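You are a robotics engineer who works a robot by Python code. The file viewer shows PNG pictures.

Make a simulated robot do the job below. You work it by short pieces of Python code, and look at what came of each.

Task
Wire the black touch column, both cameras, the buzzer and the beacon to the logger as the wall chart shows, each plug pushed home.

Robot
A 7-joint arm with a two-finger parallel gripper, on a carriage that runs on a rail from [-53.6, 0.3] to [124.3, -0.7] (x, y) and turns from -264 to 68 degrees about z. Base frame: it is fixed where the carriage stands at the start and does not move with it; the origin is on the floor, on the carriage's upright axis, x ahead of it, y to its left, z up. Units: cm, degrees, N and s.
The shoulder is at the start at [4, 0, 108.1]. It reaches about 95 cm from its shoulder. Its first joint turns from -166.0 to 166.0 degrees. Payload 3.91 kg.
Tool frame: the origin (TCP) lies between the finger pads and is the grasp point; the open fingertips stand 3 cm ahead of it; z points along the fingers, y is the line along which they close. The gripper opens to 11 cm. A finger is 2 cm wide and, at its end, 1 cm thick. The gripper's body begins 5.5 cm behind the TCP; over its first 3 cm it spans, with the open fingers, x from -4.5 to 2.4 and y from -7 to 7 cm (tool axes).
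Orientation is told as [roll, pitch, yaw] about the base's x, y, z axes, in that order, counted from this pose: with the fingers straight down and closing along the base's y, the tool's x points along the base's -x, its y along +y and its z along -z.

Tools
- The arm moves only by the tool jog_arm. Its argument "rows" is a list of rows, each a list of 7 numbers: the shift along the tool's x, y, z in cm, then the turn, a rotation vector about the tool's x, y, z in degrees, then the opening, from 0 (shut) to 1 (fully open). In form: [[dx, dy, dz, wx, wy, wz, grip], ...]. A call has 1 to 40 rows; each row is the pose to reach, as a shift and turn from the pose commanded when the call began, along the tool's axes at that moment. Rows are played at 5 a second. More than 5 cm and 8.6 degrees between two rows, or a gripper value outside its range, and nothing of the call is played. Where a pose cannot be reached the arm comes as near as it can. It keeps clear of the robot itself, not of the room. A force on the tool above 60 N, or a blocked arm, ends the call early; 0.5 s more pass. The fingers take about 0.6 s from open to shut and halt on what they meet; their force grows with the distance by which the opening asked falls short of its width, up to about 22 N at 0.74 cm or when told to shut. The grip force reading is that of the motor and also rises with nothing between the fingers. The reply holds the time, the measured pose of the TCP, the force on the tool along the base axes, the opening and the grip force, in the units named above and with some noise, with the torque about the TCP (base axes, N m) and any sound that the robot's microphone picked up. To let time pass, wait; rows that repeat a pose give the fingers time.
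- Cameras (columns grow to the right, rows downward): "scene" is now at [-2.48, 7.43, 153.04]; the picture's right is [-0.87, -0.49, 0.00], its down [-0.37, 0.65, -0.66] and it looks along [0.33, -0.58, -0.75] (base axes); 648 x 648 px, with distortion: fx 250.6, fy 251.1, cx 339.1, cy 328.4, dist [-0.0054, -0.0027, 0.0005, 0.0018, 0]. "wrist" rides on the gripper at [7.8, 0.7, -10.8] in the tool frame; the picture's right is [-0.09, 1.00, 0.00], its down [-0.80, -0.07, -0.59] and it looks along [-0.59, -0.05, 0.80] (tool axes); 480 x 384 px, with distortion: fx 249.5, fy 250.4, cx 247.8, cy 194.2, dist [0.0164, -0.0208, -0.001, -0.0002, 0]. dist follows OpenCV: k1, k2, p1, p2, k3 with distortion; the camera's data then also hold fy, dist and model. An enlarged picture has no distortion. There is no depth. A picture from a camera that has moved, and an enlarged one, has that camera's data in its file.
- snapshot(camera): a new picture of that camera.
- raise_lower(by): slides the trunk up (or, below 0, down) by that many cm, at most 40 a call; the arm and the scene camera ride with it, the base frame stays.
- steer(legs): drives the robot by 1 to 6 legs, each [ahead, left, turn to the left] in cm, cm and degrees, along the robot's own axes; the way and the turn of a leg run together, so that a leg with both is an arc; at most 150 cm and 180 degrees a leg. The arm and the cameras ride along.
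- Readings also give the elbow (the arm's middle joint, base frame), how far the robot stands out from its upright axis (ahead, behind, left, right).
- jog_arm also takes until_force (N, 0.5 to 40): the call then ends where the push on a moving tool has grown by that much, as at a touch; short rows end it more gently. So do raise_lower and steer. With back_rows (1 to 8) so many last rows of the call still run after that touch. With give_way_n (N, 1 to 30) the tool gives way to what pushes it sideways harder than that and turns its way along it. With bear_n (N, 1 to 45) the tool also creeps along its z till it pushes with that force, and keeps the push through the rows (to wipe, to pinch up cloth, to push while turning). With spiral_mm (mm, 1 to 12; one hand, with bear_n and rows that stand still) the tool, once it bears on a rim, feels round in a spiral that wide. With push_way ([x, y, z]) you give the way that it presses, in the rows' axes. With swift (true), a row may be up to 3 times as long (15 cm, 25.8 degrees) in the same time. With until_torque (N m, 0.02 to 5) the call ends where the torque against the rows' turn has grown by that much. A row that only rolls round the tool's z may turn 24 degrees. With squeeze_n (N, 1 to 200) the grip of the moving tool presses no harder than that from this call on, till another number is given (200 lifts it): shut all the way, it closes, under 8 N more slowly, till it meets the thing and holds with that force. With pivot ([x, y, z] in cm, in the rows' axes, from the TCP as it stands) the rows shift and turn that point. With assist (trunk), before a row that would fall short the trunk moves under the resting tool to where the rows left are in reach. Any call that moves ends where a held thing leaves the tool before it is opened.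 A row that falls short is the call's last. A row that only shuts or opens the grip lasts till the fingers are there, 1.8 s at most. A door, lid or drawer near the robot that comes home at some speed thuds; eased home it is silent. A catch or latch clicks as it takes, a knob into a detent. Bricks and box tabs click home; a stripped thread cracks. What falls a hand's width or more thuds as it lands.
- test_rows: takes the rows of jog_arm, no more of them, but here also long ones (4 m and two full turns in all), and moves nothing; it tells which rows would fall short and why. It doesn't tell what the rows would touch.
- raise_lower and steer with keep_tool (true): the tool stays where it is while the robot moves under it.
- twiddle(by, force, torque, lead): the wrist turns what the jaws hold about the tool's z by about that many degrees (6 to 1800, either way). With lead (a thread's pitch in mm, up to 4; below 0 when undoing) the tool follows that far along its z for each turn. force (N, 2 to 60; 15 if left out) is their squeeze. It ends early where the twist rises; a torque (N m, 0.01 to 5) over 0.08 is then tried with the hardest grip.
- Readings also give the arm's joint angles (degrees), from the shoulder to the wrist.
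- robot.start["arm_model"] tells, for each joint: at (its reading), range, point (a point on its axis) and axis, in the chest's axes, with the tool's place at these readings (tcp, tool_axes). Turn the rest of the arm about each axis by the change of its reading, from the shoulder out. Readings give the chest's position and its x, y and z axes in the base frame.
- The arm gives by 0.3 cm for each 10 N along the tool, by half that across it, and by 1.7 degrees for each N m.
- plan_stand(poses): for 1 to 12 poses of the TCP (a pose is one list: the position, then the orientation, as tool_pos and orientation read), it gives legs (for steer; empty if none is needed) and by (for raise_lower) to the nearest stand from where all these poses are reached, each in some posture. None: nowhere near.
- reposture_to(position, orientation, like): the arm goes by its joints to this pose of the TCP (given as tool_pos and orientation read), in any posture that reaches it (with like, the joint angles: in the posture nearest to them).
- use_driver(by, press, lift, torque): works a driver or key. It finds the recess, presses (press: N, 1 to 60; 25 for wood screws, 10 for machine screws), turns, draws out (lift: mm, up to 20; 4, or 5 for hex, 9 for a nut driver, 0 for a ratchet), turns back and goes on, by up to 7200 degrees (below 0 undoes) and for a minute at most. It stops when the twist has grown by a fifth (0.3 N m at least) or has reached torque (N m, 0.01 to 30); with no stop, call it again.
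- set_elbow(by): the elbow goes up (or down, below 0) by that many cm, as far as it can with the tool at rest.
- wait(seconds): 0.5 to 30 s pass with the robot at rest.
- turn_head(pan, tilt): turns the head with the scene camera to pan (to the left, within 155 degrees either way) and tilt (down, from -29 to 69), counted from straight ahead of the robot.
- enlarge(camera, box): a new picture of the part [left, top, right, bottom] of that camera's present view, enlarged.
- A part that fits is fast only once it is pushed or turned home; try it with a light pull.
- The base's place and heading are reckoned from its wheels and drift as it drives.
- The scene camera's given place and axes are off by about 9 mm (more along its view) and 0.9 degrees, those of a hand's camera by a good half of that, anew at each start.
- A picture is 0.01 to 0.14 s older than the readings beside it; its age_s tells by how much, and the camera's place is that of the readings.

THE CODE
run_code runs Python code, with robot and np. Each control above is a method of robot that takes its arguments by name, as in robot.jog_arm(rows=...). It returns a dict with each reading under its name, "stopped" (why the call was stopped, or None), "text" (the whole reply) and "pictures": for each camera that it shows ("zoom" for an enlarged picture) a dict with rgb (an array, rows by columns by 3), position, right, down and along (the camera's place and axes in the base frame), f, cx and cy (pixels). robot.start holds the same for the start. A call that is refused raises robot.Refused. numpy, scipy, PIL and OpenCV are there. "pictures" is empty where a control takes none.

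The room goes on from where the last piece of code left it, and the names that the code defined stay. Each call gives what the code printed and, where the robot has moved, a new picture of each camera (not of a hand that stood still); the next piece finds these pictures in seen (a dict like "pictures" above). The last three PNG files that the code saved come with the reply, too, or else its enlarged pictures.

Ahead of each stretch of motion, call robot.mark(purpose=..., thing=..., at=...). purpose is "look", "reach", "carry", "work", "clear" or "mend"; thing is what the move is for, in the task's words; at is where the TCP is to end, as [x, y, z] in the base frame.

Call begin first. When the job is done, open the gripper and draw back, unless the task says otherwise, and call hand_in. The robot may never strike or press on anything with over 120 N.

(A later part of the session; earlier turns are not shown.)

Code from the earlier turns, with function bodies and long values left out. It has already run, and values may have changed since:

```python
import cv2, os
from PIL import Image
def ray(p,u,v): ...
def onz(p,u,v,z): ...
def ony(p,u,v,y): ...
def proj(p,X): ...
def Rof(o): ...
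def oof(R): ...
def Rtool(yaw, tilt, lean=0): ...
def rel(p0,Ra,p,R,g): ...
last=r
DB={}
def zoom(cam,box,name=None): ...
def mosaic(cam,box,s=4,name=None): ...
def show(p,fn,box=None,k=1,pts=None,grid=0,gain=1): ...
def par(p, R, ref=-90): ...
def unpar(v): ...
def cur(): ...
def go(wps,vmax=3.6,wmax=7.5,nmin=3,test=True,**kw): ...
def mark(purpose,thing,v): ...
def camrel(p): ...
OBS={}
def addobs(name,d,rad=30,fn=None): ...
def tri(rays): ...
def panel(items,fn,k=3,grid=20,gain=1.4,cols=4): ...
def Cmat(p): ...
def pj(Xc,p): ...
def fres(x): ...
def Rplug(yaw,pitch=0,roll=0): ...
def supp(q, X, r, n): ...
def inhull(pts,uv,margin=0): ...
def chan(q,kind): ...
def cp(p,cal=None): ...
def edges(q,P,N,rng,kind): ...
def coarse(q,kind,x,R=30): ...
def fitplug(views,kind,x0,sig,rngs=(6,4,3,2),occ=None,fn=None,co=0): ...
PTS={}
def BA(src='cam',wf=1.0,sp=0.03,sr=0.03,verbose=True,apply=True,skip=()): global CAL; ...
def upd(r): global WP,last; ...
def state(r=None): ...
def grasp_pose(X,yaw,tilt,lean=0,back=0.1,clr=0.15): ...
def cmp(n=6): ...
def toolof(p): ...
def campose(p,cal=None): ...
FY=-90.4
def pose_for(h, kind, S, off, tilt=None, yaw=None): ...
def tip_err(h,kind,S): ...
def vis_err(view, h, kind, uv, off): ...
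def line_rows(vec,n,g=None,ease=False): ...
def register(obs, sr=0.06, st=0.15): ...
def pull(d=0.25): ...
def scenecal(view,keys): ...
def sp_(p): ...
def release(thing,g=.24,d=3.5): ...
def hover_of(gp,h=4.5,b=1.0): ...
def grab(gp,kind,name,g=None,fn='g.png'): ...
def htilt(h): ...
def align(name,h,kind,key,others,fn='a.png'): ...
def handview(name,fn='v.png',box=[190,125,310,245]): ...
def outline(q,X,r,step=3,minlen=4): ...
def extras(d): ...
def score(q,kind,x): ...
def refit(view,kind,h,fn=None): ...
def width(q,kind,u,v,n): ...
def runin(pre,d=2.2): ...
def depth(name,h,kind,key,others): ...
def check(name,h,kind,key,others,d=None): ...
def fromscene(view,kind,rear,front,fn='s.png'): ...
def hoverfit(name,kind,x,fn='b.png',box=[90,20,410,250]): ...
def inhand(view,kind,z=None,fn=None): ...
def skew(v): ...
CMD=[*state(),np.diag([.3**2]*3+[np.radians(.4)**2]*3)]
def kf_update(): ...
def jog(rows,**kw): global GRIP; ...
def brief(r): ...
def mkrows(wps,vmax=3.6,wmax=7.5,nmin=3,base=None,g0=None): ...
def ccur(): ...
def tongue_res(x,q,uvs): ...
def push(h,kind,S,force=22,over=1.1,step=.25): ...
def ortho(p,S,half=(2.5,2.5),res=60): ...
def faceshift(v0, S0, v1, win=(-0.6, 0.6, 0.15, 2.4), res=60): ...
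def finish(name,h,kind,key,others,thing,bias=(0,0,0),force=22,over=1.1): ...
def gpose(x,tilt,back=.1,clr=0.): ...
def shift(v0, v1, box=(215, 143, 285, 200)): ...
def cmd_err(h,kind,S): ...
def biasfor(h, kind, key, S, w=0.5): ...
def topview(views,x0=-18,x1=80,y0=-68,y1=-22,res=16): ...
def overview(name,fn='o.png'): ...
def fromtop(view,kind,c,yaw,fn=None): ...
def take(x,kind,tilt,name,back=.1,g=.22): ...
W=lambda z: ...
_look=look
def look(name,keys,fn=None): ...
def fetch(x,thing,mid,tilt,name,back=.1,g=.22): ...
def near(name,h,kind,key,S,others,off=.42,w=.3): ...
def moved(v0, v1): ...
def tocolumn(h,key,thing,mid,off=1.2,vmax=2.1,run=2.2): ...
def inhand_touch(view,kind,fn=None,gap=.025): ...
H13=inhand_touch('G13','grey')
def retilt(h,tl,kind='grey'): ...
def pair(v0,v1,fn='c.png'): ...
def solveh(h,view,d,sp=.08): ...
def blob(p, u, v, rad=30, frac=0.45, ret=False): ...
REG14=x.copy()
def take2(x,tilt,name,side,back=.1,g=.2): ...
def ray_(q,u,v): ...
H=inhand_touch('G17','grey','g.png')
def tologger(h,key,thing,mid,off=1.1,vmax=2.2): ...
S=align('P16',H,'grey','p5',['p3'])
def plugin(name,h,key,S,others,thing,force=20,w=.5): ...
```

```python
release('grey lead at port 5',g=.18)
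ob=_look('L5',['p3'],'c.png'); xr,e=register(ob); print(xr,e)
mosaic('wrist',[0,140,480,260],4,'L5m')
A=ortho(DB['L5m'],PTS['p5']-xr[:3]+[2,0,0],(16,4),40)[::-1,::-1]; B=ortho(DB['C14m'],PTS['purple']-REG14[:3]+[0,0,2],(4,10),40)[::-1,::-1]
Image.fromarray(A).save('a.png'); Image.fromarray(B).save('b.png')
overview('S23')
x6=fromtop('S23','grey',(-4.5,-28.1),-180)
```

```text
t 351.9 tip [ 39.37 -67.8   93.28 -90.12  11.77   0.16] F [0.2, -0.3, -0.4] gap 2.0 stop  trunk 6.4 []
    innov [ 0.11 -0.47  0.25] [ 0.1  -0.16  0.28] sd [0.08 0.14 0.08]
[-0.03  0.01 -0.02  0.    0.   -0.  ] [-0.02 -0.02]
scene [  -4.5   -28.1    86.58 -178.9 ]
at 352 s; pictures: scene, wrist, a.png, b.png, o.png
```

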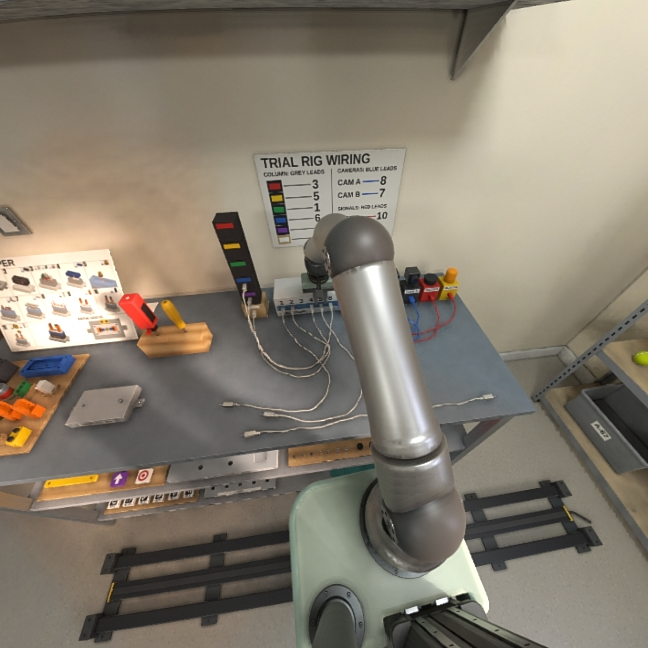

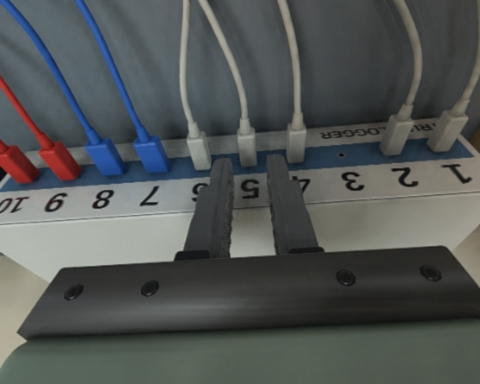

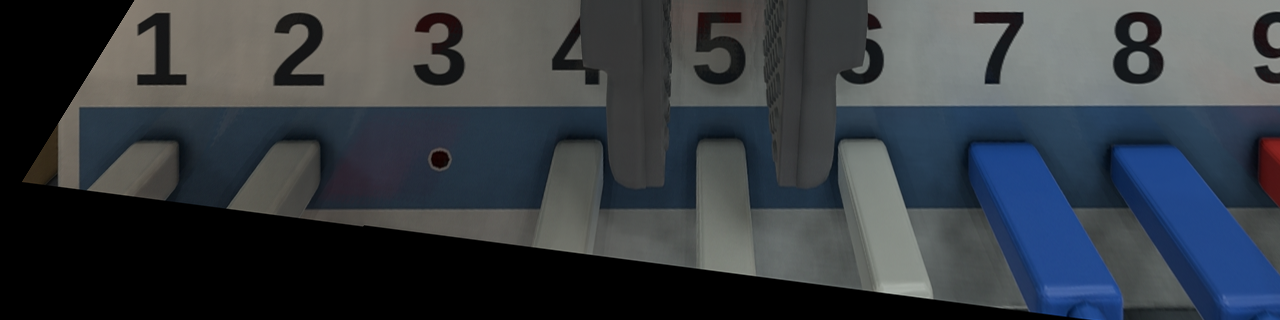

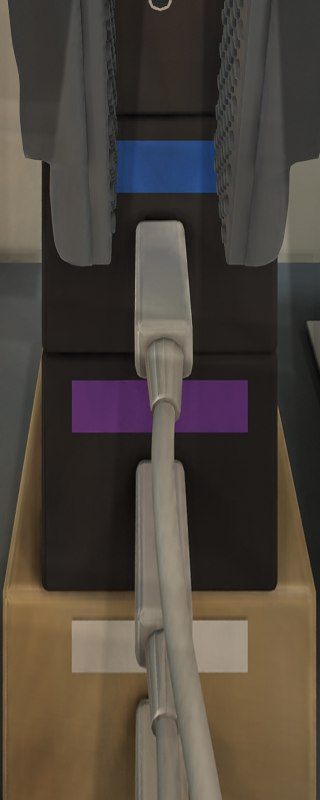

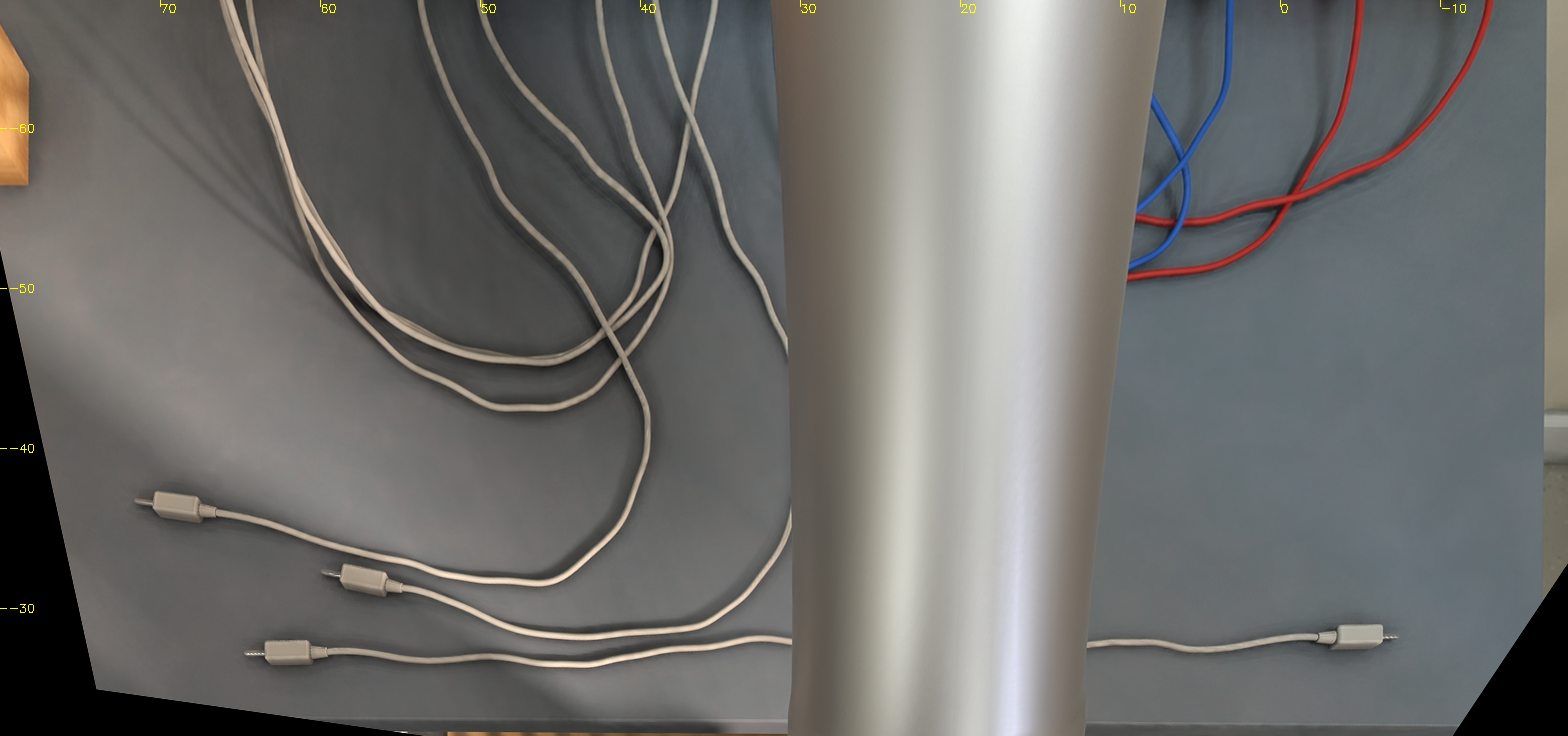

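```python
LM={}; LF=Rplug(FY)[:,1]; LRES=50
def gray_(im): return im.astype(np.float32).max(2)
for n in (1,2,3,5,7,8):
    P=PTS['p%d'%n]+[0,0,2.8]; PTS['d%d'%n]=P; LM['d%d'%n]=(gray_(ortho(DB['L5m'],P-xr[:3],(.85,1.05),LRES)),(.85,1.05))
for sd,sg in (('L',1),('R',-1)):
    P=PTS['purple']+sg*2.0*LF+[0,0,1.85]; T=gray_(ortho(DB['C14m'],P-REG14[:3],(.6,.95),LRES))
    for c in ('purple','blue','green','yellow','red'):
        PTS[c+sd]=P+PTS[c]-PTS['purple']; LM[c+sd]=(T,(.6,.95))
_look1=look
def look(name,keys,fn=None):
    holes=[k for k in keys if k not in LM]; obs=_look1(name,holes,fn) if holes else []; sc_=[]
    for k in keys:
        if k not in LM: continue
        uv=proj(cp(WP),PTS[k])
        if not(14<uv[0]<466 and 12<uv[1]<250): continue
        l,t=np.clip(uv[0]-40,0,400),np.clip(uv[1]-32,0,320); v=name+'_'+k; zoom('wrist',[l,t,l+80,t+64],v)
        T,hf=LM[k]; m=.5; B=gray_(ortho(DB[v],PTS[k],(hf[0]+m,hf[1]+m),LRES)); sc=cv2.matchTemplate(B,T,cv2.TM_CCOEFF_NORMED); j,i=np.unravel_index(sc.argmax(),sc.shape); sc_.append((k,round(float(sc.max()),2)))
        if sc.max()<.88 or min(i,j)==0 or i==sc.shape[1]-1 or j==sc.shape[0]-1: continue
        sub=lambda a,b,c:.5*(a-c)/(a-2*b+c)
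        di=i+sub(*sc[j,i-1:i+2])-m*LRES; dj=j+sub(*sc[j-1:j+2,i])-m*LRES
        OBS[(v,k)]=proj(cp(v),PTS[k]+di/LRES*LF+[0,0,dj/LRES]); obs.append((v,k))
    if sc_: print(sc_)
    return obs
ob=look('L5t',['d1','d2','d3','d7','d8']); print(register(ob),xr)
y=fetch(x6,'right plug of the sixth grey lead',[[37,-61.5,97,-97],[20,-47,99,-135],[1.5,-30.5,94,-174]],12,'W23',back=.1,g=.2)
```

```text
[('d1', 0.98), ('d2', 1.0), ('d3', 1.0), ('d7', 1.0), ('d8', 0.99)]
(array([-0.03,  0.01, -0.02,  0.  ,  0.  , -0.  ]), array([-0.04,  0.08, -0.  , -0.08,  0.02, -0.05,  0.11, -0.04, -0.11,  0.07])) [-0.03  0.01 -0.02  0.    0.   -0.  ]
t 356.4 tip [  -3.7   -28.09   89.64 -179.06   11.85   -0.1 ] F [-0.9, 0.1, 0.1] gap 2.2 stop  trunk 6.4 []
    innov [-0.   -0.02 -0.  ] [ 0.1  -0.15 -0.16] sd [0.08 0.1  0.1 ]
hover [  -4.46  -28.18   86.66 -178.92    0.03    0.42    2.71    1.19    1.17]
at 356 s; pictures: scene, wrist, a.png, b.png
```

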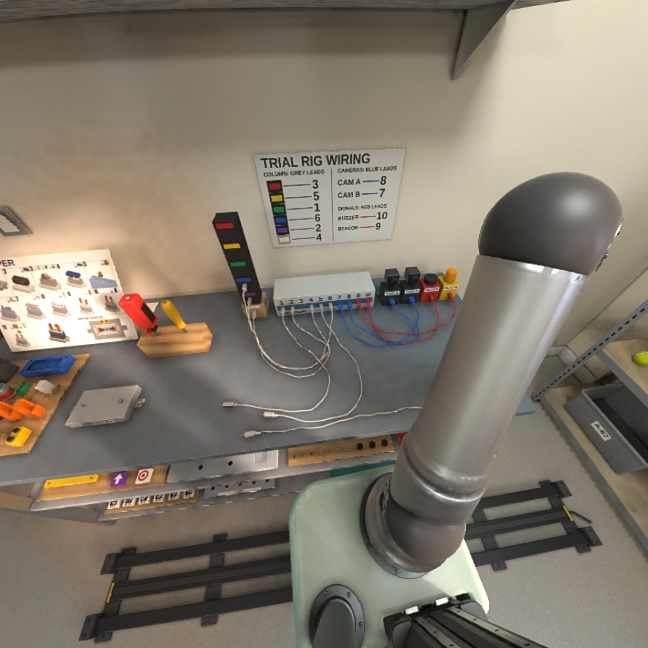

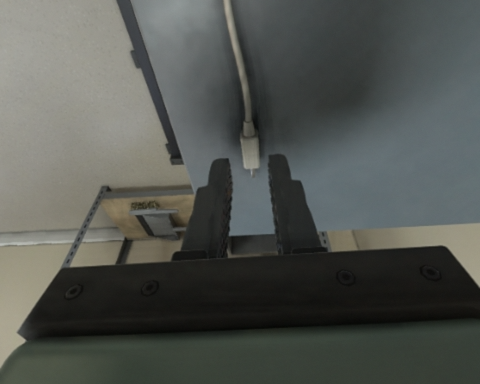

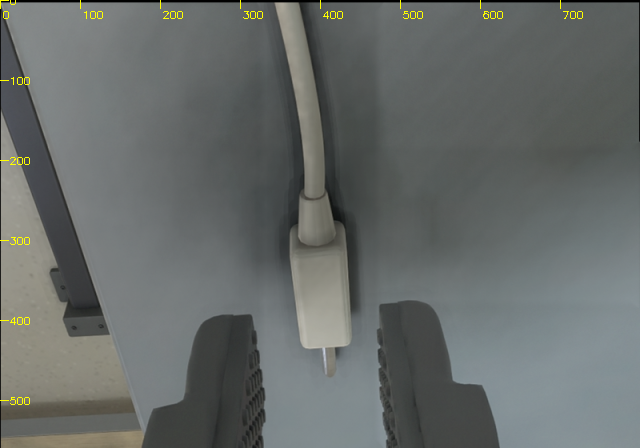

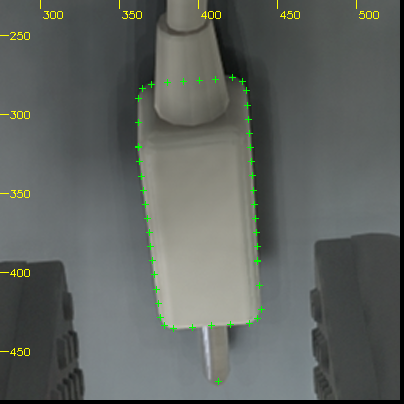

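```python
def take(x,kind,tilt,name,back=.1,g=.22):
    gp=gpose(x,tilt,back); W=lambda z:np.r_[gp[:2],gp[2]+z,gp[3:6],g]
    rows,V=mkrows([W(1.6),W(-.4)],vmax=.7); r=jog(rows,until_force=2.5)
    dz=cur()[2]-gp[2]; print('height over touch',round(dz,2))
    if dz>.22 or dz<-.35 or not r['stopped']: handview(name+'a'); return None
    r=jog([[0,0,0,0,0,0,0]]); handview(name,'gv.png')
    return inhand_touch(name,kind,'g.png')
H=take(y,'grey',12,'G18',back=.15,g=.2); print(H)
```

```text
t 358.9 tip [  -4.33  -27.99   86.18 -179.01   11.86   -0.13] F [-1.7, 0.5, -0.2] gap 2.2 stop stopped in row 9: the force on the tool changed  trunk 6.4 []
    innov [-0.02  0.18  0.  ] [ 0.13 -0.14 -0.09] sd [0.08 0.09 0.14]
height over touch -0.07
t 359.4 tip [  -4.33  -27.99   86.18 -179.02   11.85   -0.12] F [0.21, -0.14, -0.09] gap 1.12 stop  trunk 6.4 []
scores [30.2, 30.2, 30.1, 30.1, 30.1] plug [  -4.56  -27.99   86.53 -179.28    0.08   -0.08    2.73    1.17    1.19] in hand [-0.3  -0.01  2.7 ] axis [-0.98 -0.    0.2 ] tilt 11.77
(array([-0.3 , -0.01,  2.7 ]), array([[-0.98, -0.  , -0.2 ],
       [-0.  ,  1.  , -0.  ],
       [ 0.2 ,  0.  , -0.98]]))
at 359 s; pictures: scene, wrist, gv.png, g.png
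```

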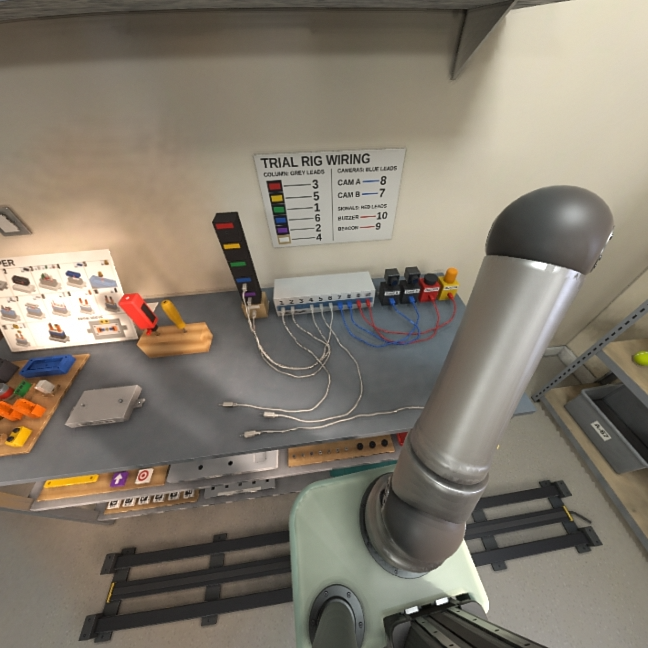

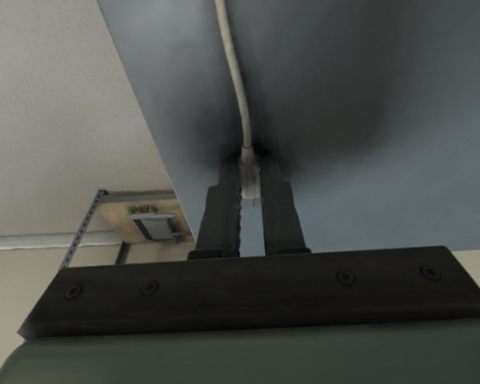

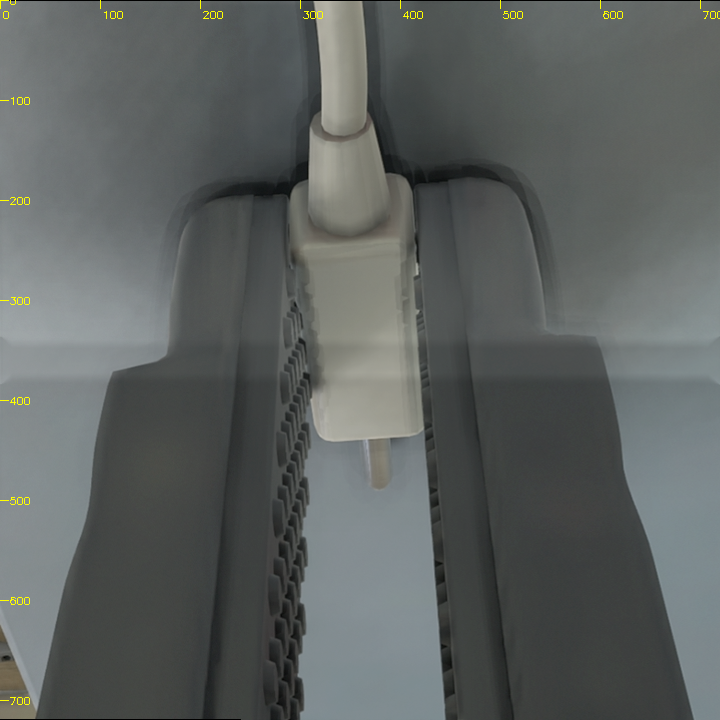

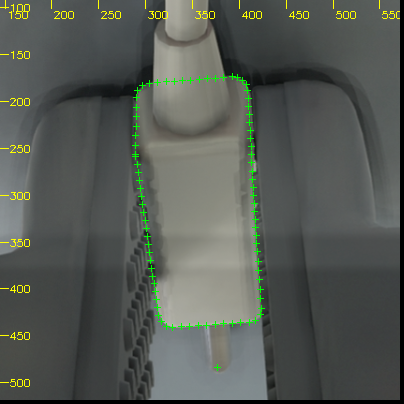

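```python
tologger(H,'p3','sixth grey lead to port 3',[[0,-42,95.5,-158],[19,-56.5,99.5,-112],[43.3,-59.3,95.5,-93]])
handview('P17'); moved('G18','P17')
S=align('P17',H,'grey','p3',['d1','d3','d5','d7'])
```

```text
t 367.6 tip [ 46.18 -65.83  89.62 -90.47  11.92  -0.04] F [0.6, 0.5, -0.3] gap 1.12 stop  trunk 6.4 []
    innov [-0.08  0.12  0.02] [-0.15  0.04 -0.07] sd [0.08 0.09 0.11]
in-hand shift [(-5, 0.68), (-2, 0.65)]
[('d1', 0.69), ('d3', 0.58)]
reg [-0.14  0.02 -0.02  0.    0.   -0.  ] res [-0.12 -0.01]
socket [ 46.36 -70.05  89.97] map [ 46.35 -70.05  89.97] err [-1.23 -0.23  0.01]
at 368 s; pictures: scene, wrist, v.png, c.png, a.png
```

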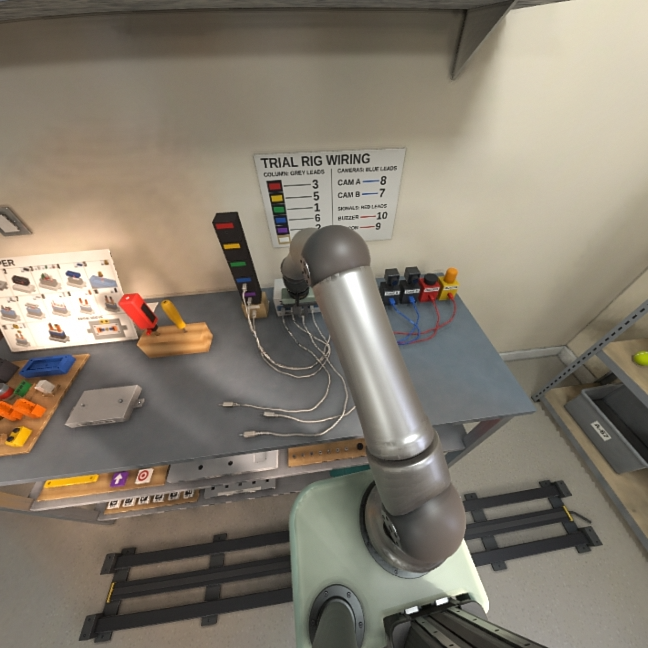

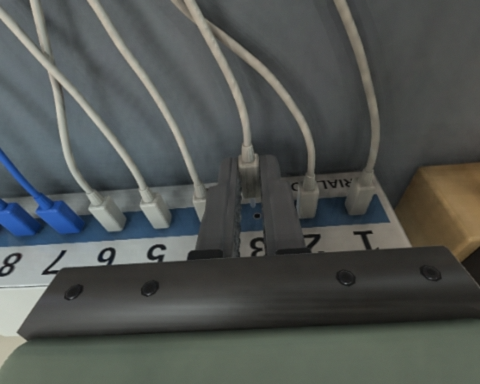

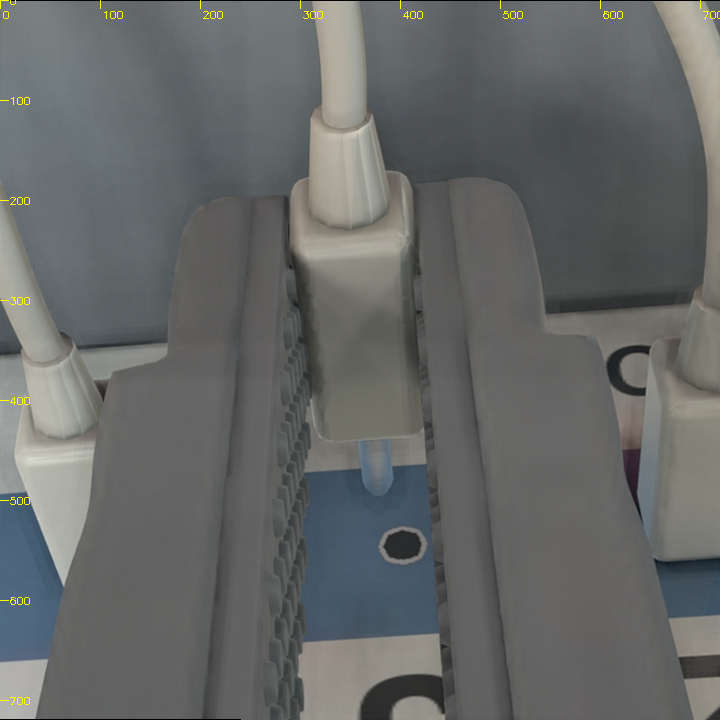

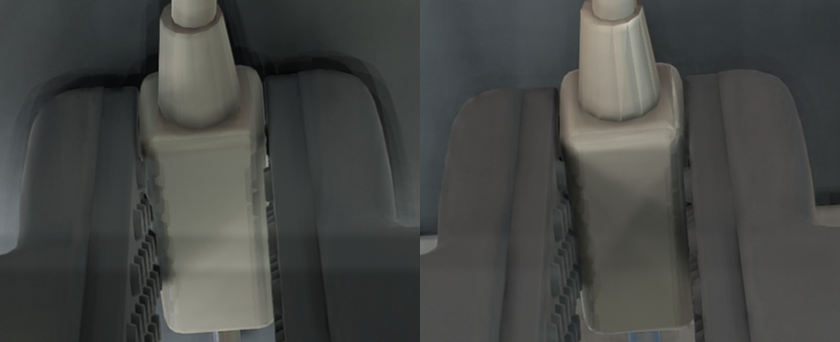

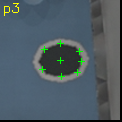

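```python
for n in (1,2,3,5,7,8):
    P=PTS['p%d'%n]+[0,0,2.1]; PTS['d%d'%n]=P; LM['d%d'%n]=(gray_(ortho(DB['L5m'],P-xr[:3],(.85,.5),LRES)),(.85,.5))
H=solveh(H,'P17',dict(tip=5,front=0,reartop=-5,base=-5,entry=-9,rearbot=-3),.08)
S=align('P17',H,'grey','p3',['d1','d5','d7'])
```

```text
x [ 0.03 -0.02 -1.77] res [-0.43  1.03 -0.85 -0.71  0.94  0.03  0.4  -0.23] tilt 10.0 [-0.27 -0.01  2.68] rows [490.0, 438.0, 259.0, 233.0, 105.0, 176.0]
[('d1', 0.99), ('d5', 0.98)]
reg [-0.16  0.08  0.03  0.   -0.02 -0.02] res [ 0.92 -0.38 -0.41  0.55 -0.57 -0.23]
socket [ 46.35 -70.11  89.93] map [ 46.37 -70.11  89.92] err [-1.33 -0.23  0.16]
at 368 s; pictures: a.png
```

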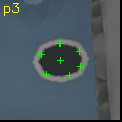

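```python
H=retilt(H,11.)
ok=plugin('R17',H,'p3',S,['d1','d3','d5','d7'],'sixth grey lead into port 3',w=.55)
```

```text
seen [-1.33 -0.23  0.16] cmd [-1.17 -0.02  0.13]
t 369.1 tip [ 46.29 -66.6   89.63 -90.44  11.14  -0.2 ] F [-0.4, -0.4, -0.3] gap 1.12 stop  trunk 6.4 []
    innov [-0.08  0.06  0.1 ] [-0.14  0.2  -0.04] sd [0.07 0.08 0.09]
[('d1', 0.99), ('d3', 0.84), ('d5', 0.98), ('d7', 0.99)]
reg [-0.08  0.07 -0.06  0.   -0.02 -0.01] res 0.2 err [-0.55 -0.06  0.04]
seen [-0.55 -0.06  0.04] cmd [-0.43  0.1   0.02]
push from 0.43 corr [ 0.01 -0.   -0.03  0.01 -0.05  0.03]
t 372.0 tip [ 46.28 -68.42  89.58 -90.59  10.14  -0.57] F [-1.0, 3.7, 3.2] gap 1.12 stop stopped in row 12: the force on the tool changed trunk 6.4 ['heard: snap']
[('d1', 0.99), ('d3', 0.86), ('d5', 0.98), ('d7', 0.99)]
depth [ 1.33 -0.04  0.05] res 0.2 marks 3
t 372.9 tip [ 46.36 -68.41  89.58 -90.48  11.22  -0.27] F [-2.15, -3.5, 0.75] gap 1.12 stop  trunk 6.4 []
[('d1', 0.99), ('d3', 0.86), ('d5', 0.98), ('d7', 1.0)]
depth [ 1.31 -0.05  0.06] res 0.8 marks 3
HOME
at 373 s; pictures: scene, wrist, v.png
```

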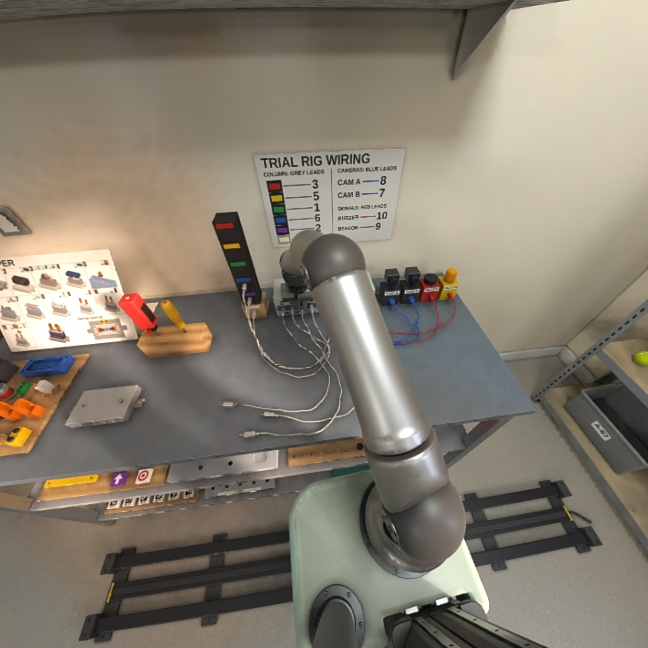

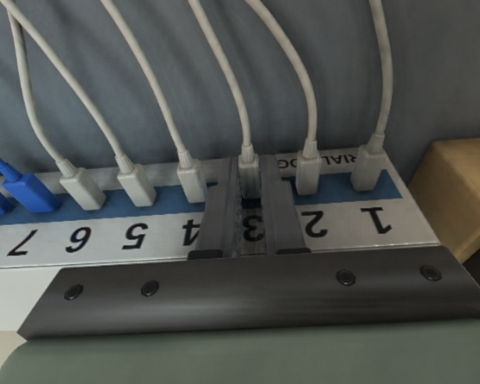

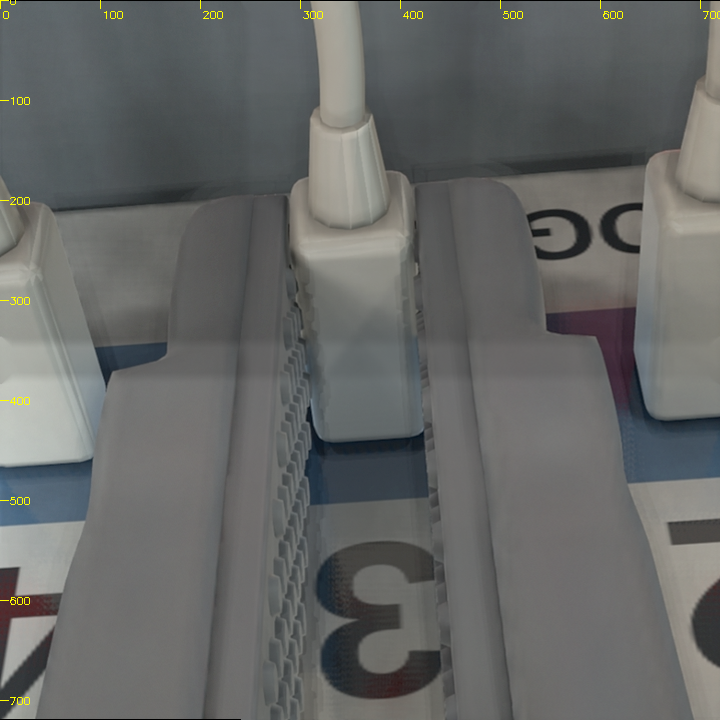

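```python
release('grey lead at port 3',g=.18)
ob=look('L3',['d1','d3','d5','d7','d8']); xr3,e=register(ob); print(xr3,e)
mosaic('wrist',[0,80,480,260],4,'L3m')
Image.fromarray(ortho(DB['L3m'],PTS['p4']-xr3[:3],(16,5),40)[::-1,::-1]).save('a.png')
overview('S24')
x4=fromtop('S24','grey',(68.8,-36.3),-8,'b.png')
```

```text
t 374.8 tip [ 46.16 -67.44  93.02 -90.41  10.83  -0.22] F [0.8, -0.3, 0.7] gap 1.99 stop  trunk 6.4 []
    innov [-0.19 -0.02  0.07] [ 0.17  0.22 -0.01] sd [0.08 0.14 0.08]
[('d1', 0.99), ('d3', 0.98), ('d5', 0.98), ('d7', 0.99), ('d8', 0.99)]
[ 0.03 -0.03 -0.01 -0.   -0.02 -0.03] [-0.12  0.26  0.16  0.31  0.1  -0.17 -0.07 -0.14 -0.06 -0.29]
scene [ 68.77 -36.19  86.58  -7.71]
at 375 s; pictures: scene, wrist, a.png, o.png, b.png
```

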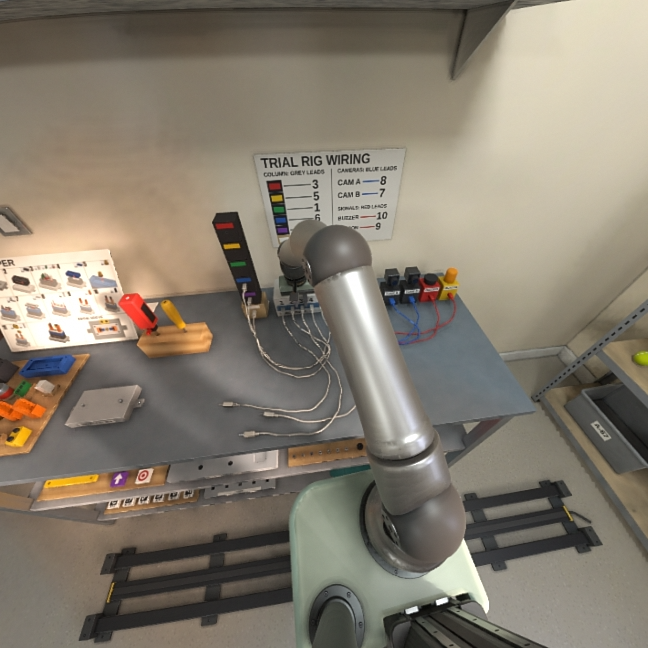

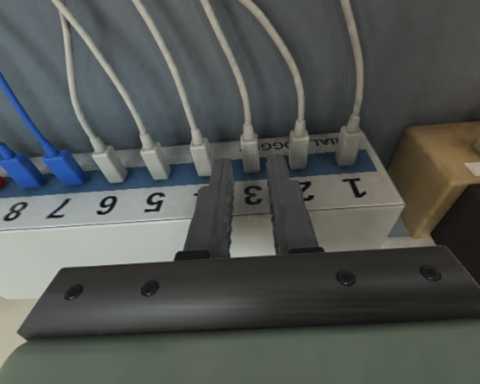

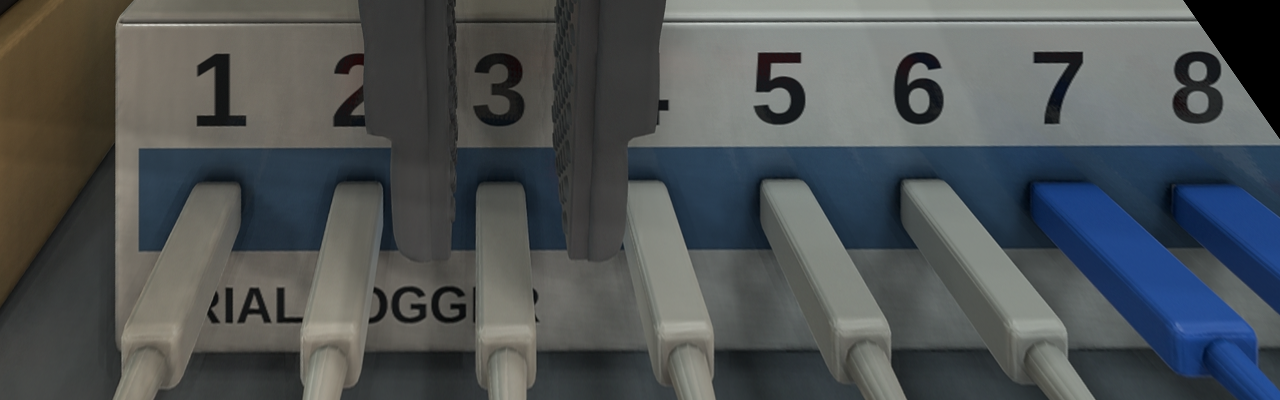

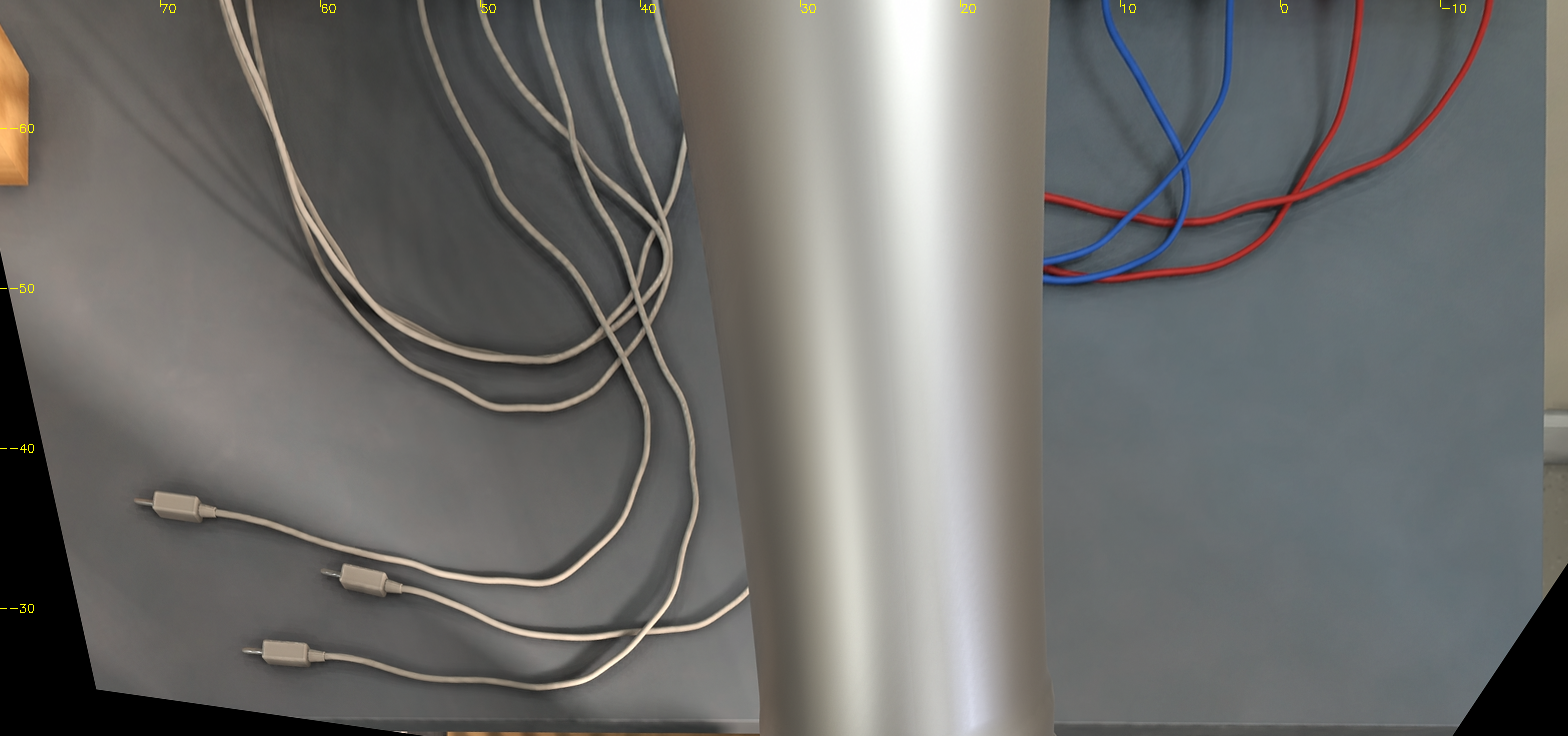

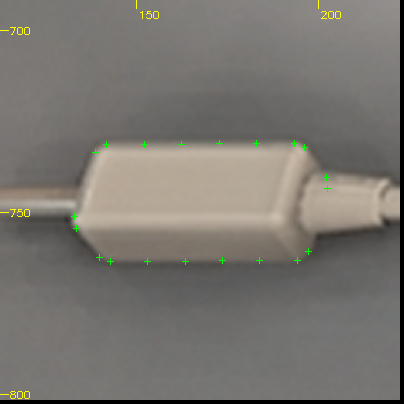

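```python
mosaic('scene',[180,0,540,130],3,'SH'); q=sp_('SH'); show(DB['SH'],'c.png',grid=100,gain=1.5)
sc=seen['scene']; print(sc['position'], last.get('elbow'))
for uv in [(455*3-540,78*3),(467*3-540,12*3),(513*3-540,3*3),(300*3-540,12*3)]:
    print(uv,[ony(q,*uv,yy) for yy in (-82,-70,-60)])
print(robot.plan_stand(poses=[list(np.r_[unpar(pose_for(H13,'grey',PTS[k],-1.4))[0],[0,-22,-90.4]]) for k in ('green','yellow','red')])['text'])
print(last['tool_pos'],last['orientation'],cur())
```

```text
[ 42.33  -1.26 153.17] [37.96, -32.29, 132.62]
(825, 234) [array([  2.18, -82.  , 148.52]), array([  8.08, -70.  , 149.22]), array([ 13. , -60. , 149.8])]
(861, 36) [array([  3.08, -82.  , 158.46]), array([  8.85, -70.  , 157.68]), array([ 13.65, -60.  , 157.03])]
(999, 9) [array([ -6.78, -82.  , 159.71]), array([  0.45, -70.  , 158.75]), array([  6.47, -60.  , 157.94])]
(360, 36) [array([ 38.45, -82.  , 158.24]), array([ 38.97, -70.  , 157.5 ]), array([ 39.41, -60.  , 156.87])]
legs: [[1.78, 29.89, 0.0]]
by: 0.0
[46.18, -66.88, 95.97] [-0.2, -10.8, -90.4] [ 46.16 -67.44  93.02 -90.41  10.83  -0.22]
at 375 s; pictures: scene, wrist, c.png
```

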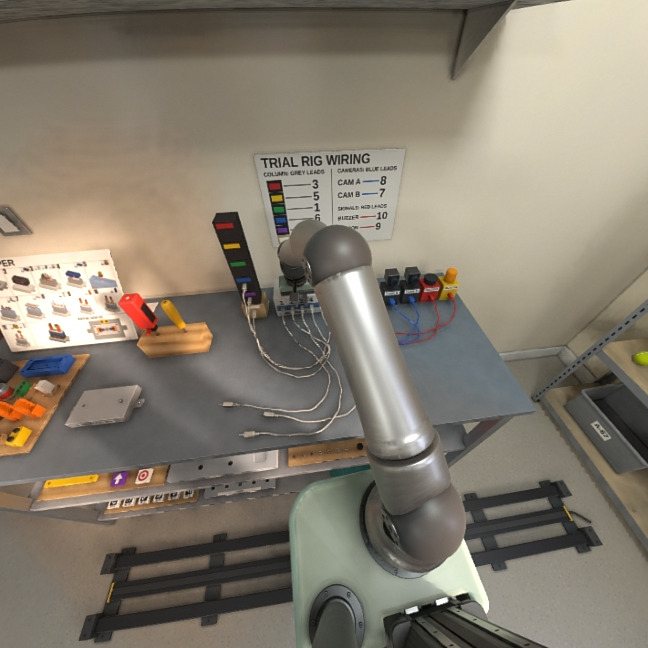

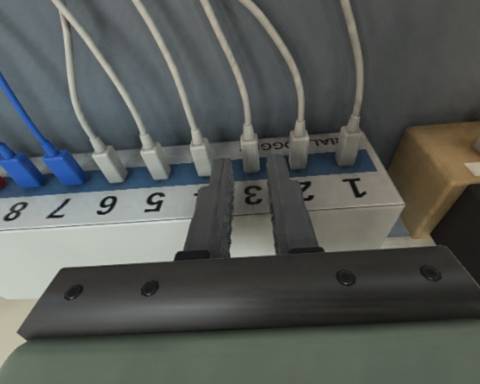

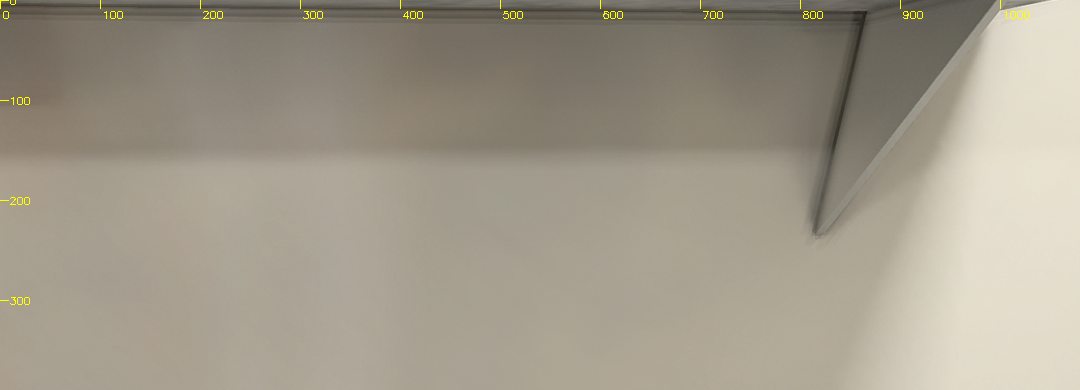

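```python
p0,R0=CMD[0],CMD[1]
for k in ('green','yellow','red'):
    for tl in (21.75,):
        v=pose_for(H13,'grey',PTS[k],-2.5); a=runin(v,8)
        rows=[rel(p0,R0,*unpar(w),.2) for w in (np.array([62,-45,95,-30,22,0.]),a,v)]
        print(k,v,robot.test_rows(rows=rows)['text'])
am=robot.start['arm_model']; print(am); print({k:v for k,v in last.items() if k not in('pictures','text')})
```

```text
green [ 66.48 -72.55 108.31 -94.45  32.89 -10.09] would fall short: row 3 (row 3: the arm is stretched; short by 1.2 cm and 0.0 degrees; the last pose is in reach with the trunk moved by 5.0 cm; with assist the robot looks for a place from which the rows are in reach)
yellow [ 66.48 -72.55 114.31 -94.45  32.89 -10.09] would fall short: row 3 (row 3: the arm is stretched; short by 3.7 cm and 0.0 degrees; no clear posture reaches the last pose from here; it does with the tool turned by [-19.0, -14.0, 18.0] degrees about the base axes; with assist the robot looks for a place from which the rows are in reach)
red [ 66.48 -72.55 120.31 -94.45  32.89 -10.09] would fall short: row 3 (row 3: the arm is stretched; short by 7.0 cm and 0.0 degrees; no clear posture reaches the last pose from here; it does with the tool turned by [-19.0, -14.0, 18.0] degrees about the base axes; with assist the robot looks for a place from which the rows are in reach)
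{'at': [-0.7, 4.64, 18.35, 99.39, -1.51, 76.21, 19.36], 'range': [[-164.0, 164.0], [-84.0, 118.0], [-147.0, 147.0], [2.0, 147.0], [-164.0, 164.0], [-115.0, 115.0], [-172.0, 172.0]], 'point': [[4.0, 0.0, -16.0], [4.0, 0.0, 0.0], [4.92, 0.01, 11.36], [10.63, 1.27, 37.59], [22.07, 5.19, 38.51], [44.5, 13.07, 32.68], [44.5, 13.07, 25.68]], 'axis': [[0.0, 0.0, -1.0], [-0.0123, 0.9999, 0.0], [0.0808, 0.001, 0.9967], [-0.3255, 0.9452, 0.0255], [0.9163, 0.3219, -0.2383], [-0.3315, 0.9434, -0.0001], [0.0001, -0.0001, -1.0]], 'slides': [False, False, False, False, False, False, False], 'tcp': [44.5, 13.07, 12.18], 'tool_axes': [[-1.0, 0.0, -0.0001], [0.0, 1.0, -0.0001], [0.0001, -0.0001, -1.0]]}
{'stopped': None, 't': 374.8, 'tool_pos': [46.18, -66.88, 95.97], 'orientation': [-0.2, -10.8, -90.4], 'wrist_force': [0.8, -0.3, 0.7], 'ft_torque': [0.01, -0.02, -0.01], 'finger_gap': 1.99, 'grip_force': 0.0, 'joint angles': [-14.1, 44.2, -1.7, 79.3, -3.0, 46.1, 18.4], 'elbow': [37.96, -32.29, 132.62], "joints allow a turn about the tool's z of": [190.0, -220.0], 'trunk travel left (down, up)': [-52.6, 6.4], 'robot x, y, heading': [29.44, -0.23, -86.8], 'stands out': [71.0, 20.9, 116.8, 104.2], 'chest position': [29.13, -0.22, 108.18], 'chest axes': [[0.0544, -0.9985, -0.0001], [0.9985, 0.0544, -0.0001], [0.0001, -0.0001, 1.0]], 'head pan, tilt': [-12.1, 47.9]}
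at 375 s; pictures: scene, wrist
```

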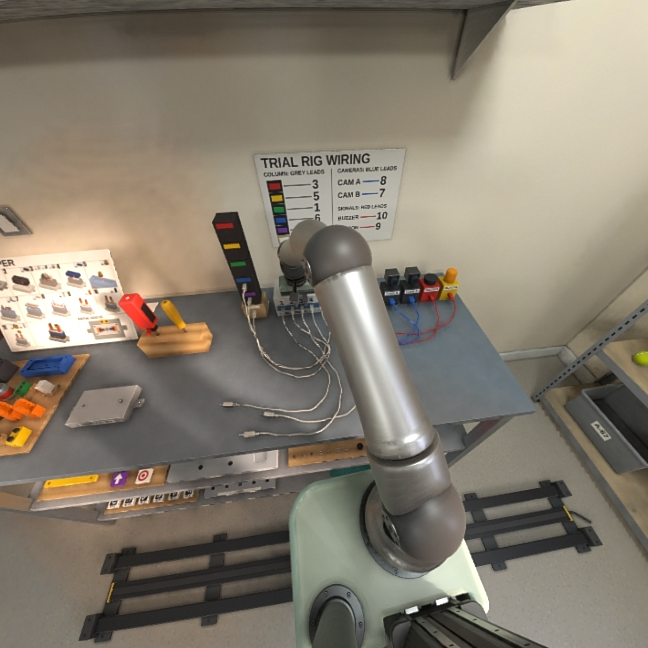

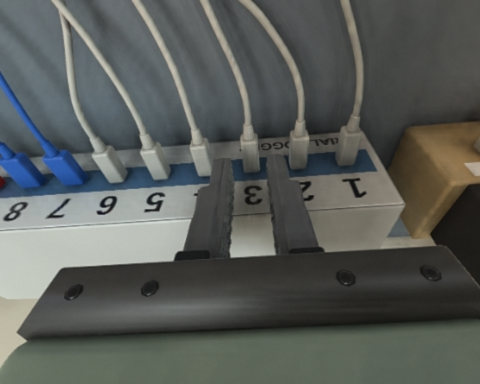

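```python
import types
for nm in ('R0','p0','R','P','T','A','B','t','q','o','d','m','n','c','a','v','k','e','x','y','z','sc','am','tl','sg','sd','Rp','uv','xx','ob','rows','r','S','H'):
    users=[f for f,g in globals().items() if isinstance(g,types.FunctionType) and any(i.opname=='LOAD_GLOBAL' and i.argval==nm for i in __import__('dis').get_instructions(g))]
    if users: print(nm,users)
```

```text
R0 ['Rof', 'oof', 'Rtool', 'par']
at 375 s; pictures: none, as the robot has not moved
```

```python
R0=np.diag([-1.,1,-1]); print(cur(),ccur())
for k in ('green','yellow','red'):
    for off in (-2.5,):
        v=pose_for(H13,'grey',PTS[k],off); a=runin(v,8)
        rows=[rel(CMD[0],CMD[1],*unpar(w),.2) for w in (np.array([62,-45,95,-30,22,0.]),a,v)]
        print(k,v,robot.test_rows(rows=rows)['text'])
for ks in (['green'],['yellow'],['red']):
    print(ks,robot.plan_stand(poses=[list(np.r_[unpar(pose_for(H13,'grey',PTS[k],-2.5))[0],[0,-21.7,-90.4]]) for k in ks])['text'])
```

```text
[ 46.16 -67.44  93.02 -90.41  10.83  -0.22] [ 46.3  -67.45  92.98 -90.41  10.94  -0.07]
green [ 63.47 -69.57 107.74 -90.4   21.75   0.  ] every row is in reach
yellow [ 63.47 -69.57 113.74 -90.4   21.75   0.  ] every row is in reach
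red [ 63.47 -69.57 119.74 -90.4   21.75   0.  ] every row is in reach
['green'] legs: [[1.62, 27.22, 0.0]]
by: 0.0
['yellow'] legs: [[1.62, 27.22, 0.0]]
by: 0.0
['red'] legs: [[1.51, 25.43, 0.0]]
by: 0.0
at 375 s; pictures: scene, wrist
```

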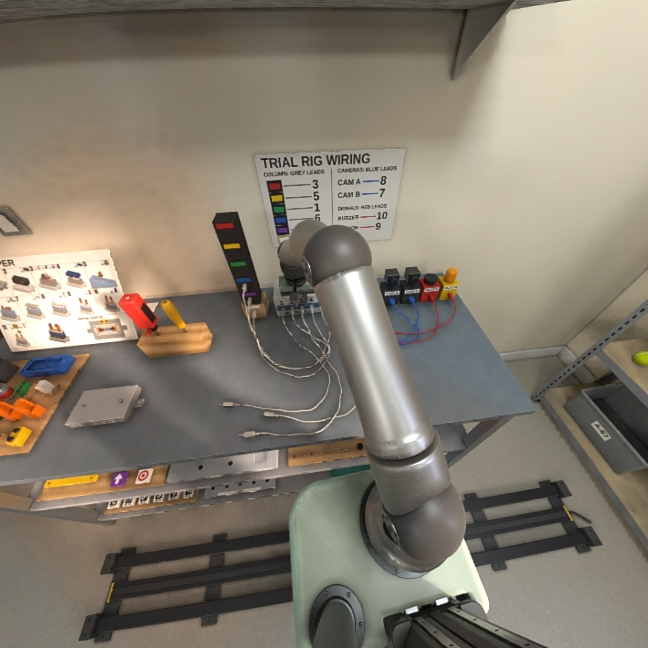

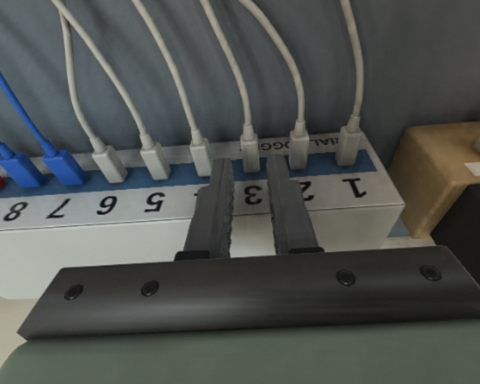

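```python
y=fetch(x4,'free plug of the port-1 lead',[[48,-61,98,-84],[60.5,-43.5,97,-32]],23,'W24',back=.2)
overview('S25')
```

```text
t 378.4 tip [ 67.96 -36.19  89.85  -7.86  22.94  -0.21] F [0.5, -0.1, -0.4] gap 2.51 stop  trunk 6.4 []
    innov [ 0.09 -0.11  0.02] [-0.2   0.09 -0.15] sd [0.08 0.1  0.09]
hover [ 68.69 -36.12  86.67  -8.14   0.02  -0.04   2.71   1.19   1.17]
at 378 s; pictures: scene, wrist, a.png, b.png, o.png
```

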